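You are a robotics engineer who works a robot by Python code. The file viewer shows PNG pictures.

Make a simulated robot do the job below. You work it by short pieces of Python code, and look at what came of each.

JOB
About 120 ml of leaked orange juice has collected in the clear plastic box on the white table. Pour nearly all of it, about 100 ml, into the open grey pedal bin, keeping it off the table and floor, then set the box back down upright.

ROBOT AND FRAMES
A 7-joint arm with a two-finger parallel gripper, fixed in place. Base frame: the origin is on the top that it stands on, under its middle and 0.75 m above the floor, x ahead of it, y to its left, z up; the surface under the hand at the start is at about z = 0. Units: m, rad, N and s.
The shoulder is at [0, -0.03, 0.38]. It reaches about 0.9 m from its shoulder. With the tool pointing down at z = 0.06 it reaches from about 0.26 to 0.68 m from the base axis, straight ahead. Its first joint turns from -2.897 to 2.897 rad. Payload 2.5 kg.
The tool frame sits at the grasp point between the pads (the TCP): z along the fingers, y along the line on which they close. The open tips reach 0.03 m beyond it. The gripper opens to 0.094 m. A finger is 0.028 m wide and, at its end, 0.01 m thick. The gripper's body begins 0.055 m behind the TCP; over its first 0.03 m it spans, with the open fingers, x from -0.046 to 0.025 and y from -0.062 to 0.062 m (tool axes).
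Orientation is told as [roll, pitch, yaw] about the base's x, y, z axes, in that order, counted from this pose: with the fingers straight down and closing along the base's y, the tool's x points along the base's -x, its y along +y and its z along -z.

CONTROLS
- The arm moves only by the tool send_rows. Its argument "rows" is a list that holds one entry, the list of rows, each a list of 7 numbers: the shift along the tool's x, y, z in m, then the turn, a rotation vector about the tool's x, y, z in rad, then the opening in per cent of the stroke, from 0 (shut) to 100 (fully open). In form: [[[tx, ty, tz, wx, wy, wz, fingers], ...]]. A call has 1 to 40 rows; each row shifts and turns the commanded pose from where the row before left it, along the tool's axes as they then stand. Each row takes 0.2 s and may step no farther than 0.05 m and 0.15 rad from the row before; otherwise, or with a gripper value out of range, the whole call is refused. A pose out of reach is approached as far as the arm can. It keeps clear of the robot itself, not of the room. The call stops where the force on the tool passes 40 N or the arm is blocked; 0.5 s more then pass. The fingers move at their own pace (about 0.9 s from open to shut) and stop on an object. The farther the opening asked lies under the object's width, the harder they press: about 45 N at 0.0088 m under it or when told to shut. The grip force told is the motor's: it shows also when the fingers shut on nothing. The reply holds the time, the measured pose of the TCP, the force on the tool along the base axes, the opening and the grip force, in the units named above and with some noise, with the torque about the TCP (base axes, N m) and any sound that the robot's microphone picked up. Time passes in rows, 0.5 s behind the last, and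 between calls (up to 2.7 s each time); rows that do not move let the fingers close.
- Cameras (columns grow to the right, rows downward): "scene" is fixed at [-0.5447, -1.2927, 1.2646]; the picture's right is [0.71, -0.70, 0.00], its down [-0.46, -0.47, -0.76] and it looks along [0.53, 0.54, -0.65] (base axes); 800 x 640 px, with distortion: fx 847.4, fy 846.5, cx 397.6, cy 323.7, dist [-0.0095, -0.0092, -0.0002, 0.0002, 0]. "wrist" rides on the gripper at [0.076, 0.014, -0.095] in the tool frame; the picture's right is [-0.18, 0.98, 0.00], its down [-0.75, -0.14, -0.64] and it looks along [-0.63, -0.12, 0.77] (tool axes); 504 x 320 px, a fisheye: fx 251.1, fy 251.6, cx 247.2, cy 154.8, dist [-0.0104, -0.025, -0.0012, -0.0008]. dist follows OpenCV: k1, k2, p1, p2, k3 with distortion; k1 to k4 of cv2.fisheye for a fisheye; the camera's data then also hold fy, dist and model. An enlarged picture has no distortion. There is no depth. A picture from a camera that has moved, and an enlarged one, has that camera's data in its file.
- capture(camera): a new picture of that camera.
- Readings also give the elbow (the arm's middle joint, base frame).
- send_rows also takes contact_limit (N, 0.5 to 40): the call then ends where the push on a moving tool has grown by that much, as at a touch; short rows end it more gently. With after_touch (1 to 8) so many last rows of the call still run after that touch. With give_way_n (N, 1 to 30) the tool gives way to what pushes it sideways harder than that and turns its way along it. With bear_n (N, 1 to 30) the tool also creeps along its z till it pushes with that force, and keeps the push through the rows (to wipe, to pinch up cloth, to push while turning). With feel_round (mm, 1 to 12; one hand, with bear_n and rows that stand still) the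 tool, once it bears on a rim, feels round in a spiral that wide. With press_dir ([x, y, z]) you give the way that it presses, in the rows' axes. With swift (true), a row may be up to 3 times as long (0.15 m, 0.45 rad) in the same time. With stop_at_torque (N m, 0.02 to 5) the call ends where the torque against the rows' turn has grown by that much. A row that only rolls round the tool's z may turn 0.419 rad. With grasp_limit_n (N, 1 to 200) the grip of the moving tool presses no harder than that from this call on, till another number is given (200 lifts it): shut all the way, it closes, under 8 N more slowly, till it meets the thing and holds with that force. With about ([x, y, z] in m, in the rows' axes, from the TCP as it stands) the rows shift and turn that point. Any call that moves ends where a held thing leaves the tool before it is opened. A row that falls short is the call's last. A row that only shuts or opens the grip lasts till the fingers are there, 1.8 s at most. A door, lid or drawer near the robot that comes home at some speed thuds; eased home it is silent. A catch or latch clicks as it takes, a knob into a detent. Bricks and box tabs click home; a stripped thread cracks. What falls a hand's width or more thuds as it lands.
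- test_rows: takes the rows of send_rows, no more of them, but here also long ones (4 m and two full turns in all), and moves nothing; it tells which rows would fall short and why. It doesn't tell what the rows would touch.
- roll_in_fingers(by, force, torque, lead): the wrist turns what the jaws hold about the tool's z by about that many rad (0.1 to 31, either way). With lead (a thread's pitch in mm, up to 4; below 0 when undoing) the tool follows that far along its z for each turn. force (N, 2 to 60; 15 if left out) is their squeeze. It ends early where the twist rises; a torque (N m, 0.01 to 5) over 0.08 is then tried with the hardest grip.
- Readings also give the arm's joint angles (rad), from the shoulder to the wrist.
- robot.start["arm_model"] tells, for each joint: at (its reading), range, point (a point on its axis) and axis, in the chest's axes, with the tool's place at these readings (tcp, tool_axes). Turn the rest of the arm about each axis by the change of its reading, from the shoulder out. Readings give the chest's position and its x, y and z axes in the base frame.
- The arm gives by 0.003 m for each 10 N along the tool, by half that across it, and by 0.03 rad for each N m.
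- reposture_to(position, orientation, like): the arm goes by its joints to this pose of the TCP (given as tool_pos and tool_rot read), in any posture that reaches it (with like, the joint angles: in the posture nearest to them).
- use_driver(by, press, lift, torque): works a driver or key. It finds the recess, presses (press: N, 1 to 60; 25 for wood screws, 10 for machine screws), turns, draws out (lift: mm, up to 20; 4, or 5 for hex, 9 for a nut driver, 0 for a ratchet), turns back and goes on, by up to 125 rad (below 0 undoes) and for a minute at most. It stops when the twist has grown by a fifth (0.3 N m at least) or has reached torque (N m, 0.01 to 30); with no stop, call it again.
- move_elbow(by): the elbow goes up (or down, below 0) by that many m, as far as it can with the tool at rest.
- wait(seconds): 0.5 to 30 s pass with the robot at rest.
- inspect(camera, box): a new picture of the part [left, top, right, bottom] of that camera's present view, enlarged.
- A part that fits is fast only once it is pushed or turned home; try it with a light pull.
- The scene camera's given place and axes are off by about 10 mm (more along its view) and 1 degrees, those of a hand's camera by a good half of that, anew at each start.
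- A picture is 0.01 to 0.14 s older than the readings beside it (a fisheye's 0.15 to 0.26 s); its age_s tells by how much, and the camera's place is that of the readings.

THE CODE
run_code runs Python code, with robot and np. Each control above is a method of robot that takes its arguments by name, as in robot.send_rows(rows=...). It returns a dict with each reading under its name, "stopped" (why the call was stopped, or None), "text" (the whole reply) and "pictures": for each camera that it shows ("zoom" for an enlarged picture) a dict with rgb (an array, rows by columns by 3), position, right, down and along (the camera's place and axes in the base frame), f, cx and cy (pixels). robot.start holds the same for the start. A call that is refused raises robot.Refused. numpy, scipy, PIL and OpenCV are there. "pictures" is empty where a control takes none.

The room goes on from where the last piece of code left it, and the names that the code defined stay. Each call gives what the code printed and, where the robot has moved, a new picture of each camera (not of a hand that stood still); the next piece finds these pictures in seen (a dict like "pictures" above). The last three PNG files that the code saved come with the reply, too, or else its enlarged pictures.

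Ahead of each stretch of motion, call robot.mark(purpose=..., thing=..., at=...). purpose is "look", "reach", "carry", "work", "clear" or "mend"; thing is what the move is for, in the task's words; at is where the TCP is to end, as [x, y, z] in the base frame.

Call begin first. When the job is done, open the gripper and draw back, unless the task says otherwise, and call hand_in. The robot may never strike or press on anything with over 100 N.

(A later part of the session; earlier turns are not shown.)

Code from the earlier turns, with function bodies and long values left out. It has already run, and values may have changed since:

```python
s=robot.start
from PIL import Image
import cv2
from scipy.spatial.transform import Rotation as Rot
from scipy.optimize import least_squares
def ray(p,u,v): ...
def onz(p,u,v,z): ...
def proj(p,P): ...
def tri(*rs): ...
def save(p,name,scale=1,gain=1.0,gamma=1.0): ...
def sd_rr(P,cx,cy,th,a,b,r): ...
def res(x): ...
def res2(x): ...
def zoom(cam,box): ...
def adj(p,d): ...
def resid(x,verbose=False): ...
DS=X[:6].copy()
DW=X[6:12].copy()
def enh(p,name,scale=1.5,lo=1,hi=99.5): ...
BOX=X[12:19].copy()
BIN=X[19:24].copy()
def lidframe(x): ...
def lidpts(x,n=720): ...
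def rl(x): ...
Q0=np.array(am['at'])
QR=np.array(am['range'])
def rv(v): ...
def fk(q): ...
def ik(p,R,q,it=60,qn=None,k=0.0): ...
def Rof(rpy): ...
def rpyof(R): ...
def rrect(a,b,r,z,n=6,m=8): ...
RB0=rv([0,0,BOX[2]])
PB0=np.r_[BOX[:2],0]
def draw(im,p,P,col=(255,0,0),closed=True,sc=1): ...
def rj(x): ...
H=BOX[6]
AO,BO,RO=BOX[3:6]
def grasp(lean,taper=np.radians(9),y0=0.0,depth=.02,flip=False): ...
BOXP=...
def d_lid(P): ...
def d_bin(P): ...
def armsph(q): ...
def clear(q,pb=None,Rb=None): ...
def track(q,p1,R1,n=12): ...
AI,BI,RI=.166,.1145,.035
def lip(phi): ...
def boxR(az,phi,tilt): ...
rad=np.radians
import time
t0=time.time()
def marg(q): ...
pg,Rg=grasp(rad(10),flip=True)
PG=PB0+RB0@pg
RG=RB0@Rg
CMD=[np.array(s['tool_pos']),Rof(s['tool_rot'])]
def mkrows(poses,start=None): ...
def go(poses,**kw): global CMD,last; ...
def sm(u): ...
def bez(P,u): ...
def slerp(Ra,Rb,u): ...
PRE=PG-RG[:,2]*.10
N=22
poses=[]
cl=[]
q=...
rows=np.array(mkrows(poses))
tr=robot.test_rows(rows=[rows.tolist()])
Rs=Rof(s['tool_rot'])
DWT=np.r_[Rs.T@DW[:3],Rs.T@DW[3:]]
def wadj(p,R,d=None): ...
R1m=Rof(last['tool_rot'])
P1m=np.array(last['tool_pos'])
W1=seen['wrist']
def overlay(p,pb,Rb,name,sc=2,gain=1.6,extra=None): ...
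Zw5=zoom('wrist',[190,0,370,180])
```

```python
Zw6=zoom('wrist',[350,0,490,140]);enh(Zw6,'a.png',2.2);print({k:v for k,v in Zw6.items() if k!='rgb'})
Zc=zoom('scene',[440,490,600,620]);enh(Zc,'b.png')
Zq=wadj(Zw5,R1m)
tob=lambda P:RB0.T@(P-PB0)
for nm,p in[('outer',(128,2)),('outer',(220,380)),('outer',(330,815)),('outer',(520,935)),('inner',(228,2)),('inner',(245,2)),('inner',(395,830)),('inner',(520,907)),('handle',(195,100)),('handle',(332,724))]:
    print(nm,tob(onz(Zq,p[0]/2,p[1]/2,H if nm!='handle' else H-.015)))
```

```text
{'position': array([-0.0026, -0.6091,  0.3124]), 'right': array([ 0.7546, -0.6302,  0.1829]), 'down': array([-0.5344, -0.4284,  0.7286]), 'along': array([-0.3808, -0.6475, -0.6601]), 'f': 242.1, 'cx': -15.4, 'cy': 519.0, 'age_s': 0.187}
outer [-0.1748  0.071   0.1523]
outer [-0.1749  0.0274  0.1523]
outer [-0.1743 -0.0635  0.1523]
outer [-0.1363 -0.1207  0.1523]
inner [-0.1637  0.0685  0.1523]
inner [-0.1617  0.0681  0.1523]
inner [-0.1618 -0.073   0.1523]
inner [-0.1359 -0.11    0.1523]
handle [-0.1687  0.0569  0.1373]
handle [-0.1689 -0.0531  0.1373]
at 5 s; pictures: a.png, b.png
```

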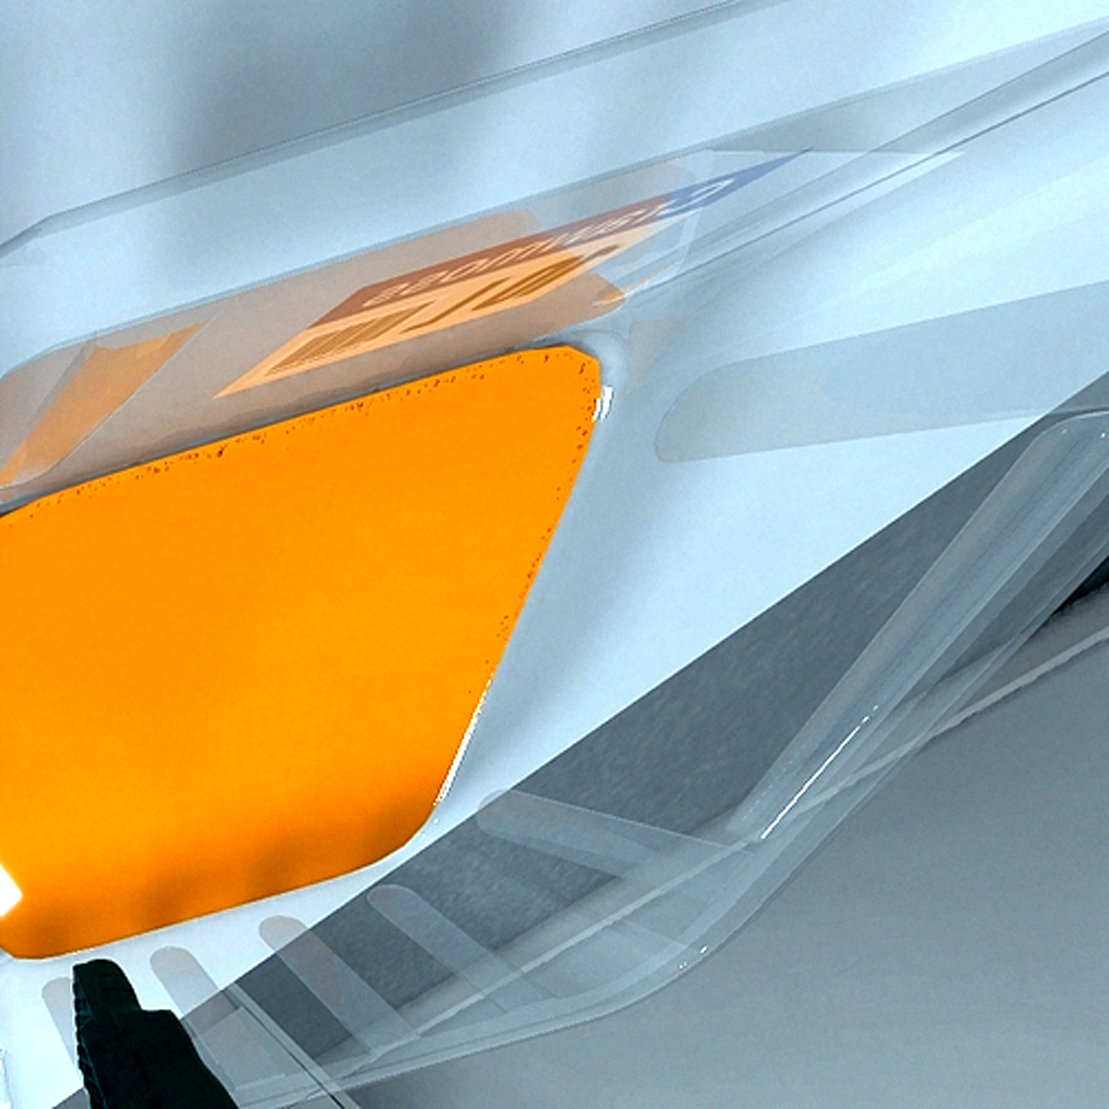

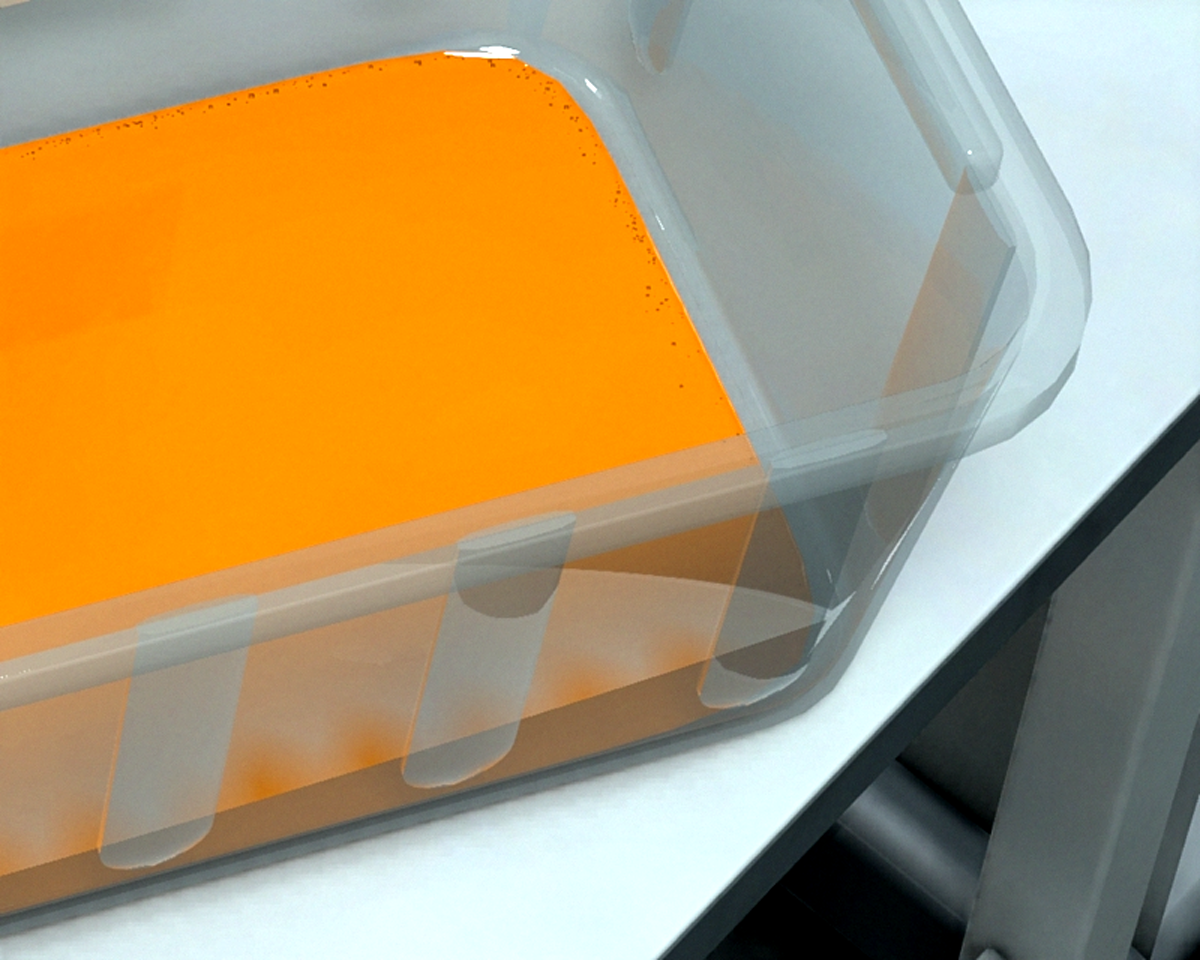

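```python
PG=PG+RG[:,1]*.003
p0=CMD[0].copy();N=8
poses=[(p0+(PG-p0)*u,RG,65-15*u) for u in sm(np.linspace(0,1,N+1)[1:])]+[(PG,RG,0)]*3
q=np.array(last['joint angles'])
for p,R,g in poses:q,e=ik(p,R,q)
print(clear(q))
go(poses);print(clear(np.array(last['joint angles'])))
Zw7=zoom('wrist',[170,0,490,200]);enh(Zw7,'a.png',2.2)
Zs7=zoom('scene',[300,400,600,640]);enh(Zs7,'b.png')
```

```text
{'arm-lid': 0.058, 'arm-bin': 0.056}
time: 7.8
tool_pos: [-0.0391, -0.7111, 0.1334]
tool_rot: [0.134, -0.174, -2.101]
contact_force: [0.5, 1.0, 0.8]
mean force: [-0.37, 0.47, 0.75]
wrist_torque: [0.25, 0.81, 0.12]
width: 0.02
gripper_force: 44.5
joint angles: [1.496, 1.192, -0.325, 1.011, 0.476, 0.789, 0.192]
elbow: [0.0128, -0.3827, 0.4814]
joints allow a turn about the tool's z of: [3.142, -3.84]
chest position: [-0.0007, -0.0001, 0.3804]
chest axes: [[1.0, 0.0, 0.0], [0.0, 1.0, 0.0], [0.0, 0.0, 1.0]]
err [-0.0004  0.0005  0.0004] [0.0113 0.0224 0.0022]
{'arm-lid': 0.054, 'arm-bin': 0.055}
at 8 s; pictures: scene, wrist, a.png, b.png
```

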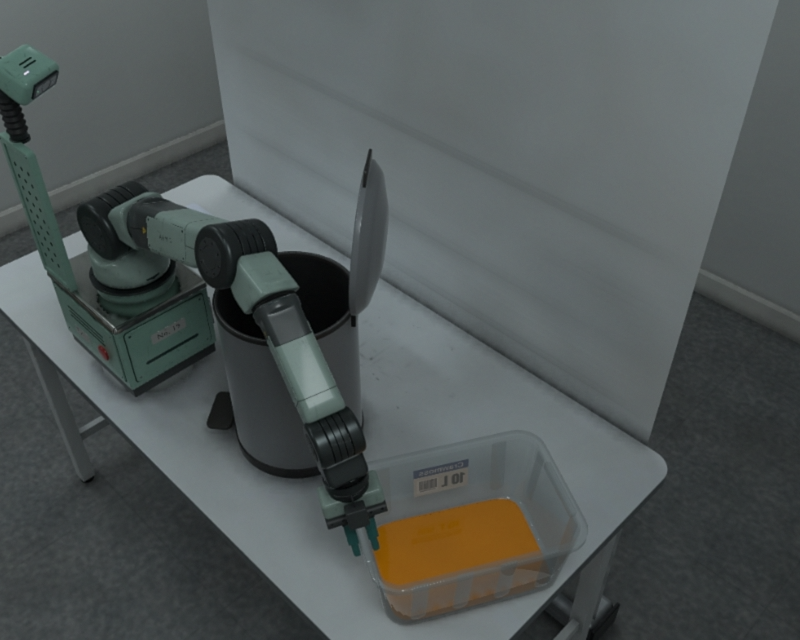

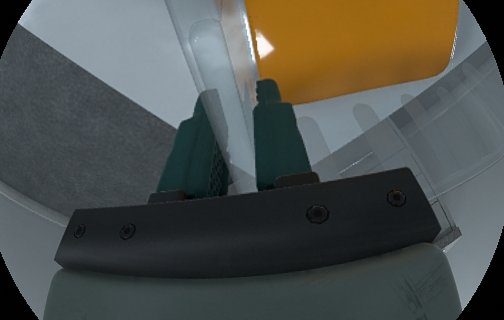

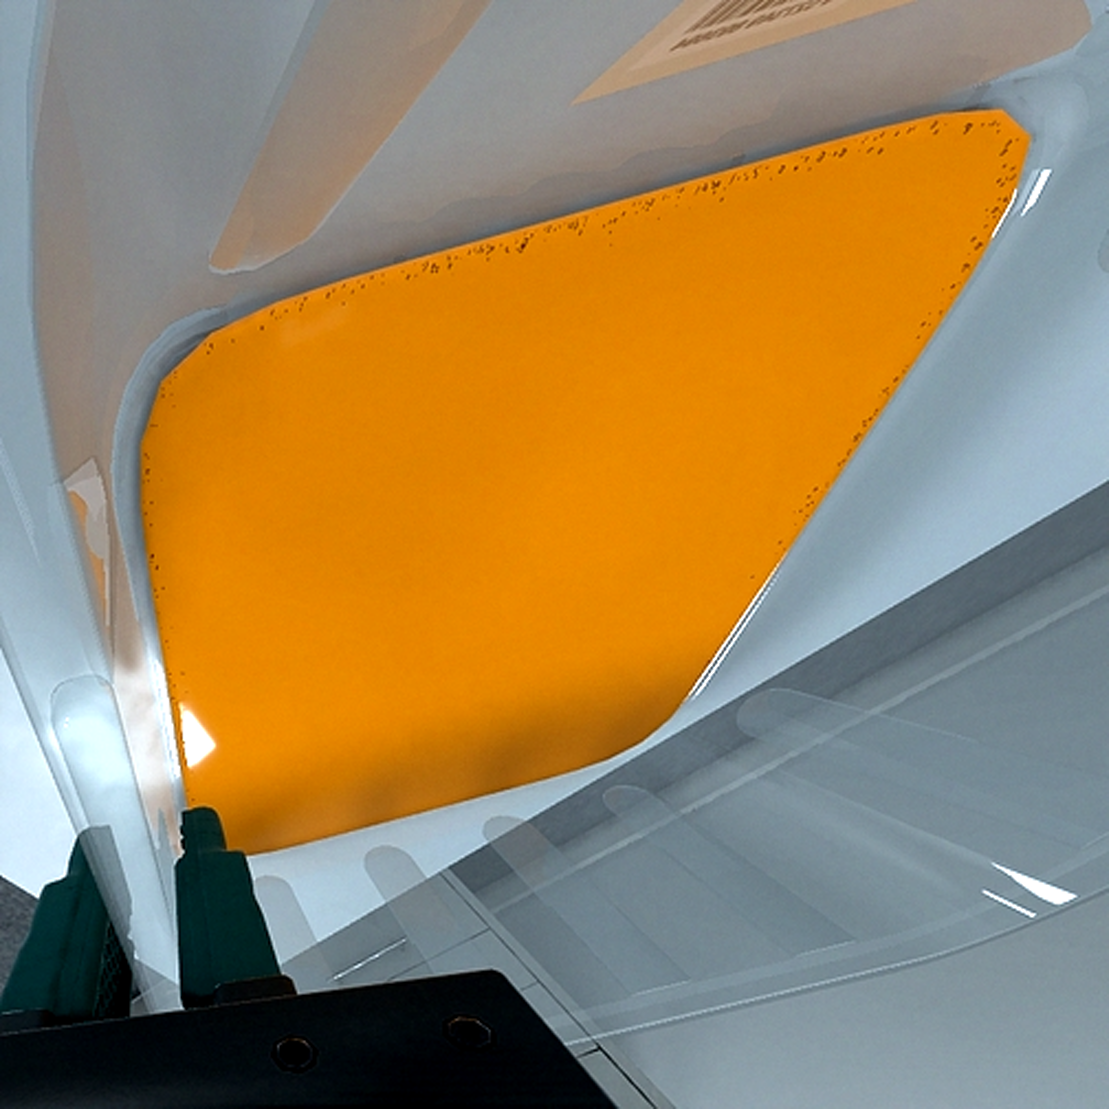

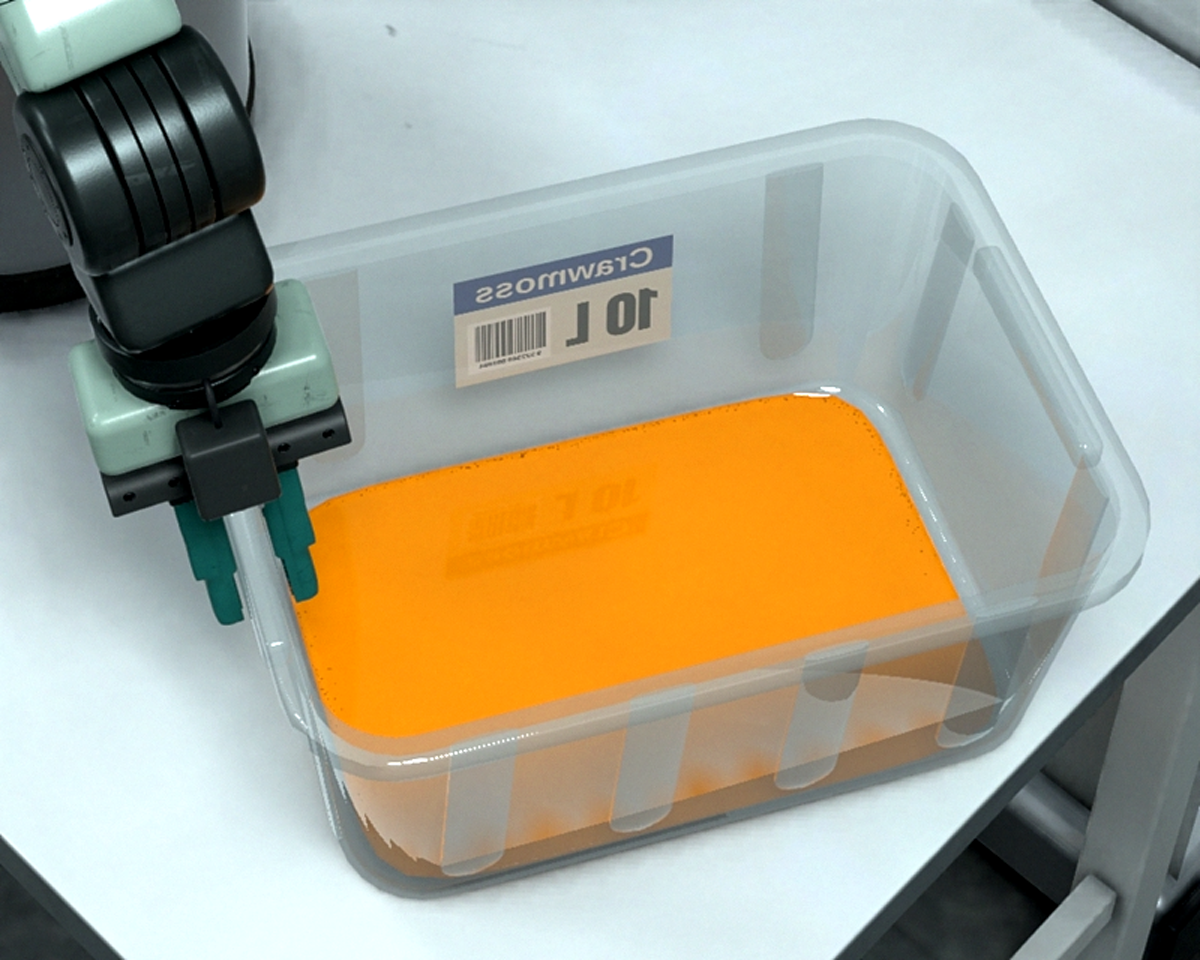

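```python
from scipy.interpolate import CubicSpline, PchipInterpolator
from scipy.optimize import minimize
Rgm=Rof(last['tool_rot']);Pgm=np.array(last['tool_pos']);QG=np.array(last['joint angles']);W2=seen['wrist']
pg=RB0.T@(PG-PB0);Rg=RB0.T@RG
PHI=rad(-30);AZ=rad(15);AI,BI,RI=.162,.111,.034
def pourpose(tilt,az=None,back=.03,side=.01,h=.07):
    az=AZ if az is None else az
    d=np.array([np.cos(az),np.sin(az),0]);l=np.array([-d[1],d[0],0])
    L=np.r_[BIN[:2],BIN[3]+h]-back*d+side*l
    Rb=boxR(az,PHI,tilt);return L-Rb@lip(PHI),Rb
pbE,RbE=pourpose(rad(52),h=.10);PE=pbE+RbE@pg;print(PE)
def carry(u):
    p=bez([PG,PG+[-.01,0,.15],[-.30,-.64,.30],[-.42,-.50,.60],[-.24,-.52,.70],PE],u)
    psi=BOX[2]+(AZ-PHI-BOX[2])*sm(np.clip((u-.22)/.68,0,1))
    tilt=rad(52)*sm(np.clip((u-.3)/.7,0,1))
    Rb=boxR(psi+PHI,PHI,tilt);return p-Rb@pg,Rb
q=QG.copy()
for u in np.linspace(0,1,26):
    pb,Rb=carry(u);q,e=track(q,pb+Rb@pg,Rb@Rg,3);print('%.2f'%u,np.round(pb+Rb@pg,2),np.round(q,2),round(e,3),list(clear(q,pb,Rb).values()))
for tl,h in[(60,.08),(66,.065),(72,.05),(78,.04),(84,.04)]:
    pb,Rb=pourpose(rad(tl),h=h);q,e=track(q,pb+Rb@pg,Rb@Rg,3);print(tl,np.round(pb+Rb@pg,2),np.round(q,2),round(e,3),list(clear(q,pb,Rb).values()))
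```

```text
[-0.1168 -0.5069  0.6882]
0.00 [-0.04 -0.71  0.13] [ 1.51  1.19 -0.3   1.02  0.49  0.77  0.18] 0.0 [0.058, 0.056, 0.25, 0.12, 0.106, 0.0]
0.04 [-0.04 -0.71  0.16] [ 1.51  1.14 -0.31  1.04  0.48  0.81  0.17] 0.0 [0.06, 0.074, 0.227, 0.121, 0.106, 0.028]
0.08 [-0.06 -0.71  0.19] [ 1.53  1.09 -0.32  1.05  0.48  0.84  0.16] 0.0 [0.069, 0.086, 0.209, 0.121, 0.106, 0.053]
0.12 [-0.07 -0.7   0.21] [ 1.55  1.04 -0.32  1.07  0.47  0.87  0.13] 0.0 [0.084, 0.095, 0.192, 0.122, 0.106, 0.077]
0.16 [-0.09 -0.69  0.23] [ 1.58  1.   -0.33  1.09  0.46  0.9   0.1 ] 0.0 [0.104, 0.105, 0.177, 0.123, 0.106, 0.1]
0.20 [-0.12 -0.68  0.26] [ 1.61  0.95 -0.33  1.11  0.46  0.93  0.07] 0.0 [0.126, 0.114, 0.163, 0.126, 0.106, 0.123]
0.24 [-0.14 -0.67  0.28] [ 1.65  0.91 -0.33  1.12  0.45  0.97  0.03] 0.0 [0.15, 0.123, 0.149, 0.129, 0.106, 0.147]
0.28 [-0.17 -0.66  0.3 ] [ 1.7   0.87 -0.33  1.12  0.44  1.02 -0.03] 0.0 [0.177, 0.132, 0.131, 0.128, 0.106, 0.172]
0.32 [-0.19 -0.65  0.33] [ 1.75  0.83 -0.32  1.1   0.43  1.08 -0.11] 0.0 [0.201, 0.138, 0.107, 0.121, 0.106, 0.197]
0.36 [-0.21 -0.64  0.36] [ 1.8   0.81 -0.32  1.06  0.41  1.17 -0.19] 0.0 [0.215, 0.143, 0.078, 0.11, 0.106, 0.219]
0.40 [-0.24 -0.62  0.39] [ 1.85  0.8  -0.31  0.99  0.38  1.27 -0.28] 0.0 [0.227, 0.146, 0.043, 0.093, 0.106, 0.239]
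0.44 [-0.25 -0.61  0.42] [ 1.88  0.79 -0.31  0.9   0.34  1.39 -0.37] 0.0 [0.237, 0.148, 0.017, 0.061, 0.106, 0.255]
0.48 [-0.27 -0.59  0.45] [ 1.91  0.79 -0.31  0.81  0.29  1.5  -0.47] 0.0 [0.244, 0.15, 0.017, 0.031, 0.106, 0.269]
0.52 [-0.28 -0.58  0.48] [ 1.93  0.79 -0.32  0.71  0.24  1.59 -0.58] 0.0 [0.249, 0.151, 0.035, 0.015, 0.106, 0.282]
0.56 [-0.29 -0.57  0.51] [ 1.94  0.78 -0.33  0.64  0.18  1.67 -0.7 ] 0.0 [0.252, 0.152, 0.044, 0.014, 0.098, 0.294]
0.60 [-0.29 -0.56  0.53] [ 1.93  0.75 -0.34  0.6   0.12  1.71 -0.82] 0.0 [0.254, 0.154, 0.046, 0.033, 0.073, 0.305]
0.64 [-0.29 -0.55  0.56] [ 1.9   0.7  -0.35  0.61  0.06  1.71 -0.93] 0.0 [0.254, 0.154, 0.061, 0.047, 0.064, 0.316]
0.68 [-0.28 -0.54  0.59] [ 1.86  0.64 -0.36  0.66 -0.    1.67 -1.03] 0.0 [0.255, 0.154, 0.086, 0.052, 0.073, 0.326]
0.72 [-0.27 -0.53  0.61] [ 1.81  0.56 -0.37  0.72 -0.07  1.62 -1.11] 0.0 [0.257, 0.154, 0.113, 0.056, 0.084, 0.336]
0.76 [-0.26 -0.52  0.63] [ 1.74  0.49 -0.38  0.8  -0.14  1.57 -1.16] 0.0 [0.264, 0.154, 0.134, 0.063, 0.093, 0.345]
0.80 [-0.24 -0.52  0.65] [ 1.67  0.42 -0.38  0.87 -0.21  1.52 -1.17] 0.0 [0.271, 0.154, 0.147, 0.067, 0.103, 0.354]
0.84 [-0.22 -0.52  0.67] [ 1.6   0.36 -0.38  0.93 -0.28  1.48 -1.16] 0.0 [0.271, 0.154, 0.149, 0.069, 0.106, 0.361]
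0.88 [-0.19 -0.51  0.68] [ 1.52  0.32 -0.38  0.98 -0.35  1.47 -1.12] 0.0 [0.255, 0.154, 0.142, 0.067, 0.106, 0.366]
0.92 [-0.17 -0.51  0.69] [ 1.44  0.29 -0.38  1.01 -0.42  1.47 -1.06] 0.0 [0.236, 0.154, 0.128, 0.064, 0.105, 0.37]
0.96 [-0.14 -0.51  0.69] [ 1.37  0.27 -0.37  1.03 -0.48  1.49 -1.  ] 0.0 [0.214, 0.154, 0.112, 0.052, 0.1, 0.371]
1.00 [-0.12 -0.51  0.69] [ 1.31  0.26 -0.36  1.06 -0.52  1.51 -0.94] 0.0 [0.191, 0.154, 0.095, 0.043, 0.093, 0.37]
60 [-0.08 -0.5   0.7 ] [ 1.16  0.21 -0.35  1.16 -0.71  1.51 -0.8 ] 0.0 [0.158, 0.154, 0.084, 0.039, 0.1, 0.369]
66 [-0.05 -0.49  0.7 ] [ 1.07  0.18 -0.33  1.24 -0.86  1.54 -0.68] 0.0 [0.131, 0.154, 0.075, 0.037, 0.104, 0.37]
72 [-0.02 -0.48  0.7 ] [ 0.98  0.17 -0.3   1.31 -0.98  1.58 -0.58] 0.0 [0.105, 0.154, 0.063, 0.036, 0.102, 0.371]
78 [ 0.01 -0.47  0.7 ] [ 0.9   0.18 -0.27  1.36 -1.09  1.64 -0.49] 0.0 [0.084, 0.154, 0.05, 0.034, 0.1, 0.371]
84 [ 0.04 -0.47  0.7 ] [ 0.83  0.2  -0.25  1.37 -1.19  1.72 -0.45] 0.0 [0.072, 0.154, 0.04, 0.041, 0.095, 0.37]
at 8 s; pictures: none, as the robot has not moved
```

```python
robot.mark(purpose='carry',thing='clear plastic box',at=PE.tolist())
PL=PG+[-.03,.005,.08];N=9
poses=[(bez([PG,PG+[0,0,.04],PL],u),RG,0) for u in sm(np.linspace(0,1,N+1)[1:])]+[(PL,RG,0)]*2
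go(poses)
Rm=Rof(last['tool_rot']);Pm=np.array(last['tool_pos'])
Rb=Rm@Rg.T;pb=Pm-Rb@pg
Zs8=zoom('scene',[280,370,610,634]);overlay(adj(Zs8,DS),pb,Rb,'a.png',1.5)
Zw8=zoom('wrist',[170,0,490,200]);overlay(wadj(Zw8,Rm),pb,Rb,'b.png',2.2)
```

```text
time: 10.8
tool_pos: [-0.0699, -0.7055, 0.2136]
tool_rot: [0.163, -0.172, -2.11]
contact_force: [0.0, 0.3, -6.6]
mean force: [-0.06, -0.07, -6.52]
wrist_torque: [0.6, 1.12, -0.04]
width: 0.0202
gripper_force: 44.5
joint angles: [1.546, 1.047, -0.323, 1.051, 0.466, 0.887, 0.15]
elbow: [-0.0026, -0.3668, 0.5338]
joints allow a turn about the tool's z of: [3.142, -3.665]
chest position: [-0.0007, -0.0001, 0.3804]
chest axes: [[1.0, 0.0, 0.0], [0.0, 1.0, 0.0002], [0.0, -0.0002, 1.0]]
err [-0.0012  0.0011  0.0006] [-0.0015 -0.0032 -0.0018]
at 11 s; pictures: scene, wrist, a.png, b.png
```

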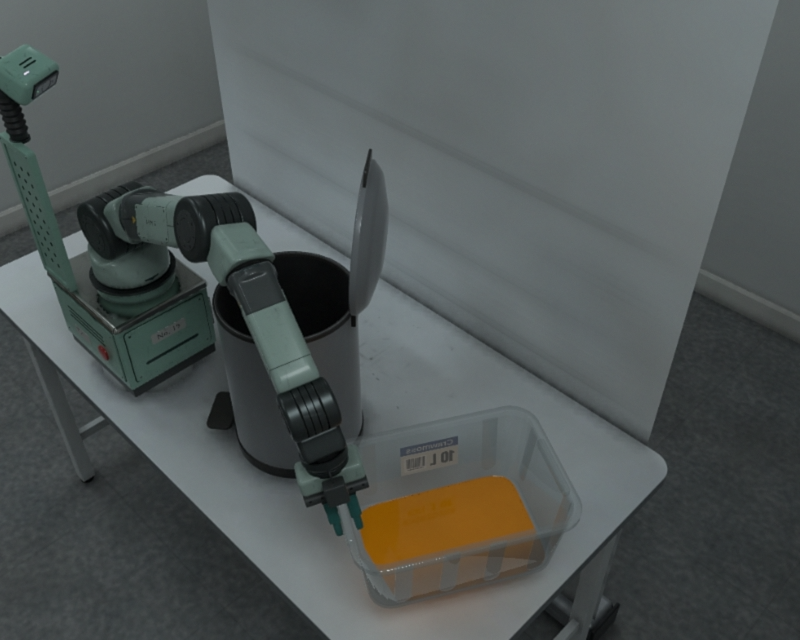

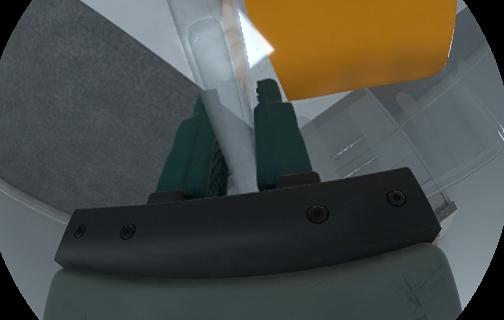

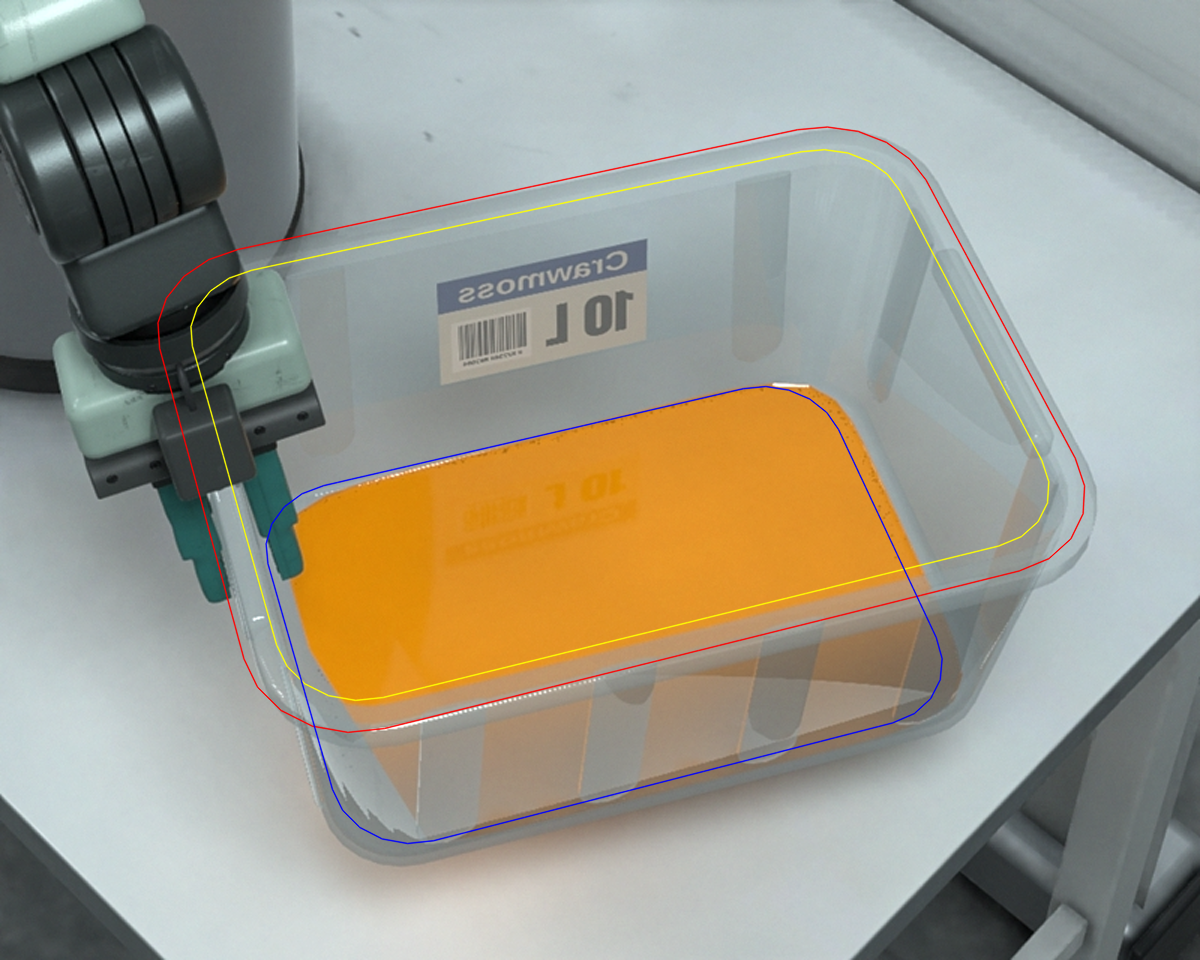

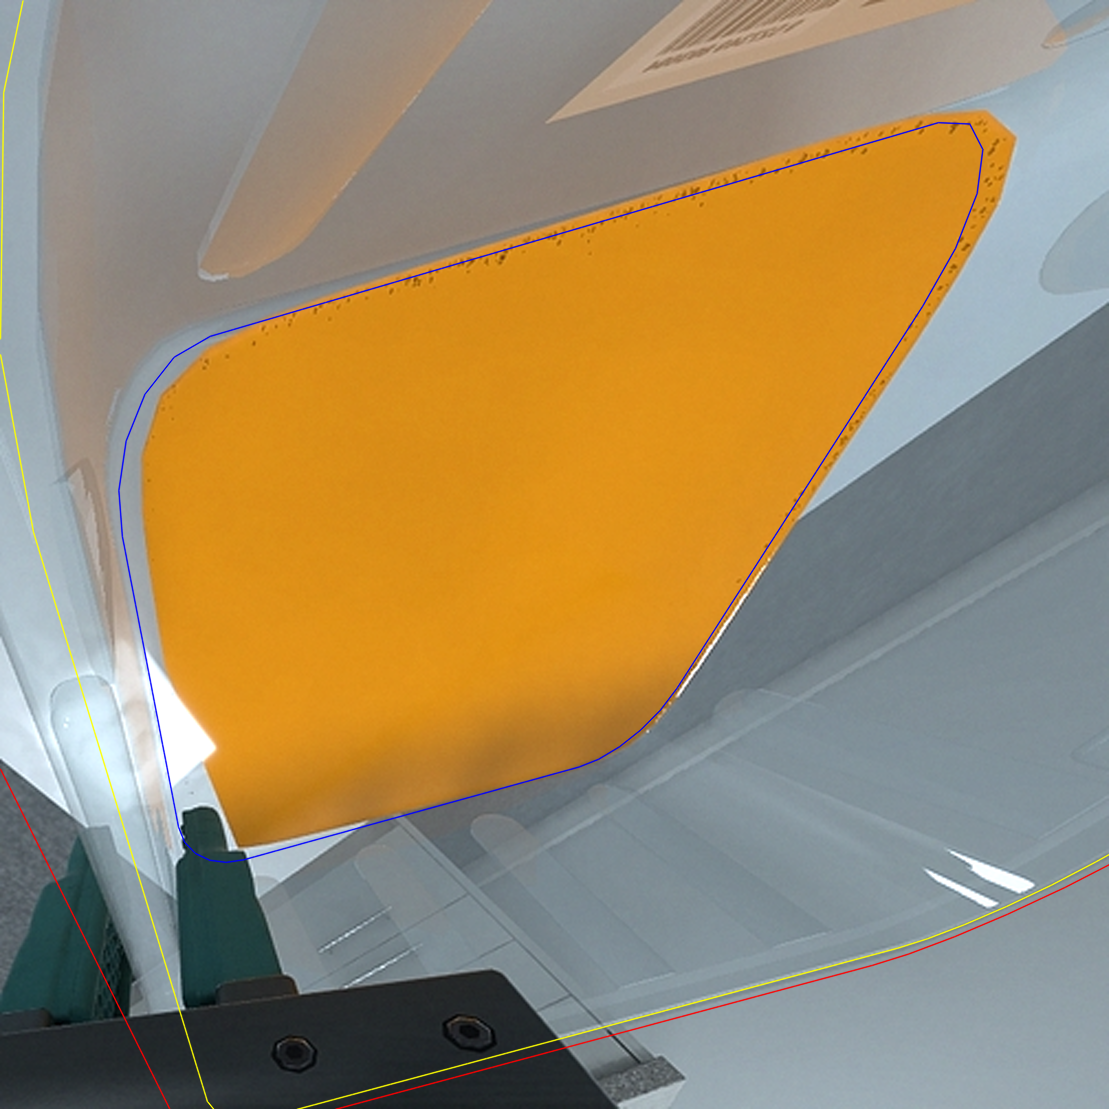

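```python
Zw9=zoom('wrist',[170,0,490,200])
g=lambda p:cv2.cvtColor(p['rgb'],cv2.COLOR_RGB2GRAY).astype(np.float32)
print('label shift',cv2.phaseCorrelate(g(Zw8)[0:60,240:420],g(Zw9)[0:60,240:420]))
pg=pg+np.array([-.006,0,0])
pbE,RbE=pourpose(rad(52),h=.105);PE=pbE+RbE@pg
QL=np.array(last['joint angles'])
def carry(u,x):
    c=x.reshape(3,5)
    v=bez([np.r_[PL,BOX[2],0],*c,np.r_[PE,AZ-PHI,rad(52)]],u)
    Rb=boxR(v[3]+PHI,PHI,v[4]);return v[:3]-Rb@pg,Rb
SH=np.array([0,-.03,.38])
def cost(x):
    o=[];V=[]
    for u in np.linspace(0,1,31):
        pb,Rb=carry(u,x);B=BOXP@Rb.T+pb;t=pb+Rb@pg;w=t-.205*(Rb@Rg)[:,2]
        o+=[30*max(0,.085-d_lid(B).min()),30*max(0,(.075 if u<.8 else .075-.14*(u-.8))-d_bin(B).min()),30*max(0,np.linalg.norm(w-SH)-.655),30*max(0,.08+.1*u-B[:,2].min())]
        V.append(np.r_[t,pb+Rb@[.16,-.1,0],w])
    V=np.array(V)
    return np.r_[o,np.diff(V,axis=0).ravel(),3*np.diff(V,2,axis=0).ravel()]
x0=np.array([[-.2,-.68,.33,-.5,.1],[-.35,-.58,.5,-.2,.4],[-.3,-.5,.68,.6,.7]]).ravel()
f=least_squares(cost,x0,max_nfev=60);XC=f.x;print(XC.reshape(3,5))
q=QL.copy()
for u in np.linspace(0,1,21):
    pb,Rb=carry(u,XC);q,e=track(q,pb+Rb@pg,Rb@Rg,3);print('%.2f'%u,np.round(pb+Rb@pg,2),round(np.degrees(np.arccos(min(1,Rb[2,2])))),np.round(q,2),round(e,3),list(clear(q,pb,Rb).values()))
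save(Zw9,'a.png',2.2,1.6)
```

```text
label shift ((-0.044828357419120834, -0.004539440257623539), 0.8992592977594446)
[[-0.2904 -0.6804  0.391   0.2674  0.2968]
 [-0.5331 -0.3001  0.415  -1.5676  0.1948]
 [-0.4068 -0.4365  0.6755  0.549   0.7082]]
0.00 [-0.07 -0.71  0.21] 0 [ 1.54  1.05 -0.33  1.04  0.46  0.89  0.15] 0.0 [0.08, 0.093, 0.191, 0.126, 0.107, 0.08]
0.05 [-0.11 -0.7   0.25] 3 [ 1.62  1.03 -0.32  0.97  0.41  1.03  0.01] 0.0 [0.118, 0.101, 0.166, 0.129, 0.107, 0.097]
0.10 [-0.16 -0.68  0.28] 6 [ 1.69  0.99 -0.33  0.95  0.37  1.12 -0.09] 0.0 [0.153, 0.111, 0.142, 0.12, 0.107, 0.114]
0.15 [-0.2  -0.65  0.3 ] 8 [ 1.74  0.94 -0.34  0.96  0.35  1.18 -0.16] 0.0 [0.182, 0.122, 0.121, 0.108, 0.107, 0.13]
0.20 [-0.24 -0.63  0.33] 10 [ 1.79  0.89 -0.37  0.99  0.32  1.22 -0.21] 0.0 [0.202, 0.134, 0.103, 0.096, 0.107, 0.147]
0.25 [-0.28 -0.6   0.35] 12 [ 1.84  0.84 -0.39  1.01  0.3   1.26 -0.25] 0.0 [0.221, 0.141, 0.096, 0.087, 0.107, 0.162]
0.30 [-0.31 -0.57  0.38] 13 [ 1.88  0.8  -0.42  1.02  0.27  1.31 -0.28] 0.0 [0.239, 0.147, 0.097, 0.079, 0.107, 0.178]
0.35 [-0.34 -0.54  0.4 ] 15 [ 1.92  0.76 -0.44  1.02  0.25  1.36 -0.31] 0.0 [0.255, 0.153, 0.104, 0.076, 0.107, 0.194]
0.40 [-0.36 -0.51  0.43] 17 [ 1.96  0.73 -0.47  1.    0.22  1.41 -0.35] 0.0 [0.268, 0.154, 0.115, 0.077, 0.107, 0.21]
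0.45 [-0.38 -0.49  0.45] 19 [ 1.98  0.71 -0.48  0.97  0.18  1.46 -0.4 ] 0.0 [0.279, 0.154, 0.128, 0.076, 0.107, 0.226]
0.50 [-0.39 -0.47  0.48] 22 [ 2.    0.68 -0.5   0.94  0.14  1.52 -0.46] 0.0 [0.287, 0.154, 0.143, 0.075, 0.107, 0.242]
0.55 [-0.39 -0.45  0.51] 24 [ 2.01  0.66 -0.51  0.91  0.1   1.56 -0.53] 0.0 [0.291, 0.154, 0.158, 0.075, 0.107, 0.259]
0.60 [-0.39 -0.44  0.53] 27 [ 1.99  0.62 -0.51  0.89  0.05  1.59 -0.61] 0.0 [0.292, 0.154, 0.167, 0.076, 0.107, 0.275]
0.65 [-0.38 -0.44  0.56] 30 [ 1.96  0.58 -0.51  0.89 -0.02  1.61 -0.71] 0.0 [0.29, 0.154, 0.165, 0.085, 0.107, 0.291]
0.70 [-0.36 -0.44  0.59] 33 [ 1.91  0.53 -0.51  0.9  -0.08  1.6  -0.8 ] 0.0 [0.288, 0.154, 0.155, 0.09, 0.107, 0.307]
0.75 [-0.34 -0.44  0.61] 37 [ 1.84  0.47 -0.49  0.93 -0.15  1.59 -0.88] 0.0 [0.287, 0.154, 0.151, 0.081, 0.105, 0.323]
0.80 [-0.3  -0.45  0.64] 40 [ 1.75  0.4  -0.48  0.96 -0.23  1.56 -0.95] 0.0 [0.288, 0.154, 0.153, 0.075, 0.091, 0.338]
0.85 [-0.27 -0.46  0.66] 43 [ 1.66  0.35 -0.45  0.99 -0.3   1.54 -1.  ] 0.0 [0.291, 0.154, 0.156, 0.07, 0.084, 0.352]
0.90 [-0.22 -0.48  0.68] 47 [ 1.56  0.3  -0.41  1.01 -0.37  1.52 -1.03] 0.0 [0.281, 0.154, 0.154, 0.066, 0.085, 0.363]
0.95 [-0.17 -0.5   0.69] 49 [ 1.45  0.28 -0.38  1.01 -0.44  1.52 -1.02] 0.0 [0.245, 0.154, 0.133, 0.059, 0.087, 0.371]
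1.00 [-0.12 -0.51  0.7 ] 52 [ 1.34  0.28 -0.34  0.99 -0.51  1.55 -0.97] 0.0 [0.197, 0.154, 0.095, 0.048, 0.088, 0.375]
at 11 s; pictures: a.png
```

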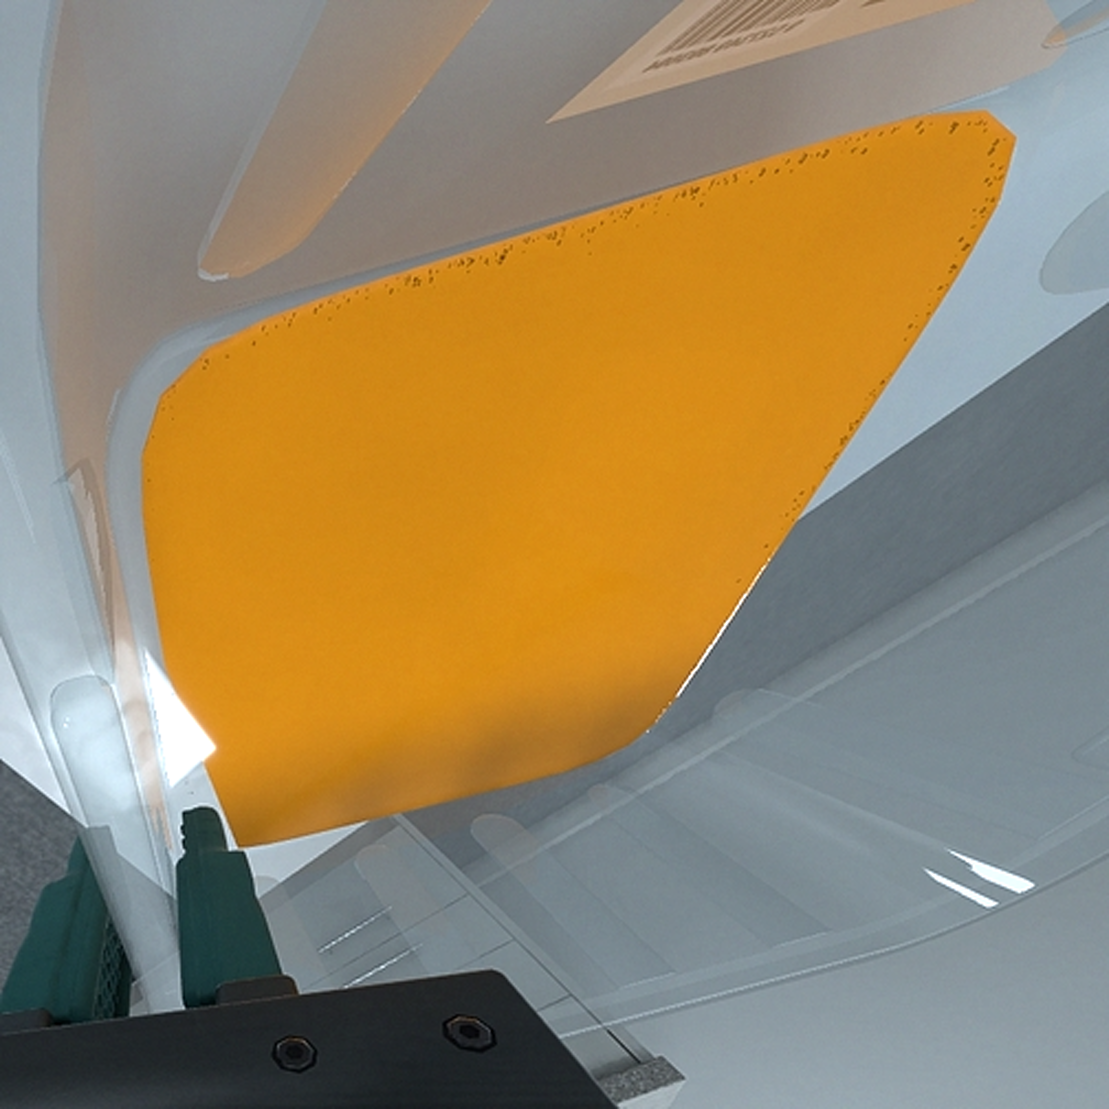

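```python
from scipy.spatial import ConvexHull, HalfspaceIntersection
def inner(a0=.139,b0=.094,r0=.032,n=4): return np.vstack([rrect(a0,b0,r0,.005,n,0),rrect(AI,BI,RI,H,n,0)])
def cut(V,up,lv):
    h=V@up-lv;lo=V[h<=0];hl=h[h<=0];hi=V[h>0];hh=h[h>0]
    if len(lo)==0:return np.zeros((0,3)),np.zeros((0,3))
    t=(-hl[:,None]/(hh[None]-hl[:,None]))[...,None];S=(lo[:,None]*(1-t)+hi[None]*t).reshape(-1,3)
    return np.vstack([lo,S]),S
def vol(V,up,lv):
    try:return ConvexHull(cut(V,up,lv)[0]).volume*1e6
    except Exception:return 0.
def keep(Rb,V=None):
    V=inner() if V is None else V
    up=Rb[2];return vol(V,up,(V[len(V)//2:]@up).min())
print([(t,round(keep(boxR(0,PHI,rad(t))),1)) for t in(50,55,60,62,64,66,68,70,72,73,74,75,76,77,78,79,80)])
def toolposes(L,g=0): return [(pb+Rb@pg,Rb@Rg,g) for pb,Rb in L]
N=24
poses=toolposes([carry(.6*u,XC) for u in sm(np.linspace(0,1,N+1)[1:])])
rest=toolposes([carry(u,XC) for u in(.7,.8,.9,1)]+[pourpose(rad(t),h=h) for t,h in[(60,.08),(66,.065),(72,.05),(78,.04),(84,.04)]])
tr=robot.test_rows(rows=[mkrows(poses+rest)]);print(tr['text'])
if 'every row' in tr['text']:
    go(poses)
    Rm=Rof(last['tool_rot']);Pm=np.array(last['tool_pos']);Rb=Rm@Rg.T;pb=Pm-Rb@pg
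    overlay(adj(last['pictures']['scene'] if 'scene' in last['pictures'] else robot.capture(camera='scene')['pictures']['scene'],DS),pb,Rb,'a.png',1.5)
    Zw10=zoom('wrist',[170,0,490,200]);overlay(wadj(Zw10,Rm),pb,Rb,'b.png',2.2)
```

```text
[(50, 696.5), (55, 461.3), (60, 288.8), (62, 234.1), (64, 186.3), (66, 144.7), (68, 108.7), (70, 77.8), (72, 51.7), (73, 40.4), (74, 30.3), (75, 21.4), (76, 13.6), (77, 7.2), (78, 2.4), (79, 0.2), (80, 0.0)]
every row is in reach
time: 16.5
tool_pos: [-0.3886, -0.4409, 0.5337]
tool_rot: [-0.256, 0.058, -1.804]
contact_force: [0.7, 0.5, -6.4]
wrist_torque: [0.12, 0.96, 0.0]
width: 0.0203
gripper_force: 45.3
joint angles: [1.998, 0.616, -0.501, 0.897, 0.038, 1.588, -0.607]
elbow: [-0.1146, -0.239, 0.659]
joints allow a turn about the tool's z of: [4.014, -2.618]
chest position: [-0.0007, -0.0001, 0.3804]
chest axes: [[1.0, 0.0, 0.0], [0.0, 1.0, 0.0001], [0.0, -0.0001, 1.0]]
err [-0.002   0.0024  0.0009] [-0.0039  0.0014 -0.0067]
at 17 s; pictures: scene, wrist, a.png, b.png
```

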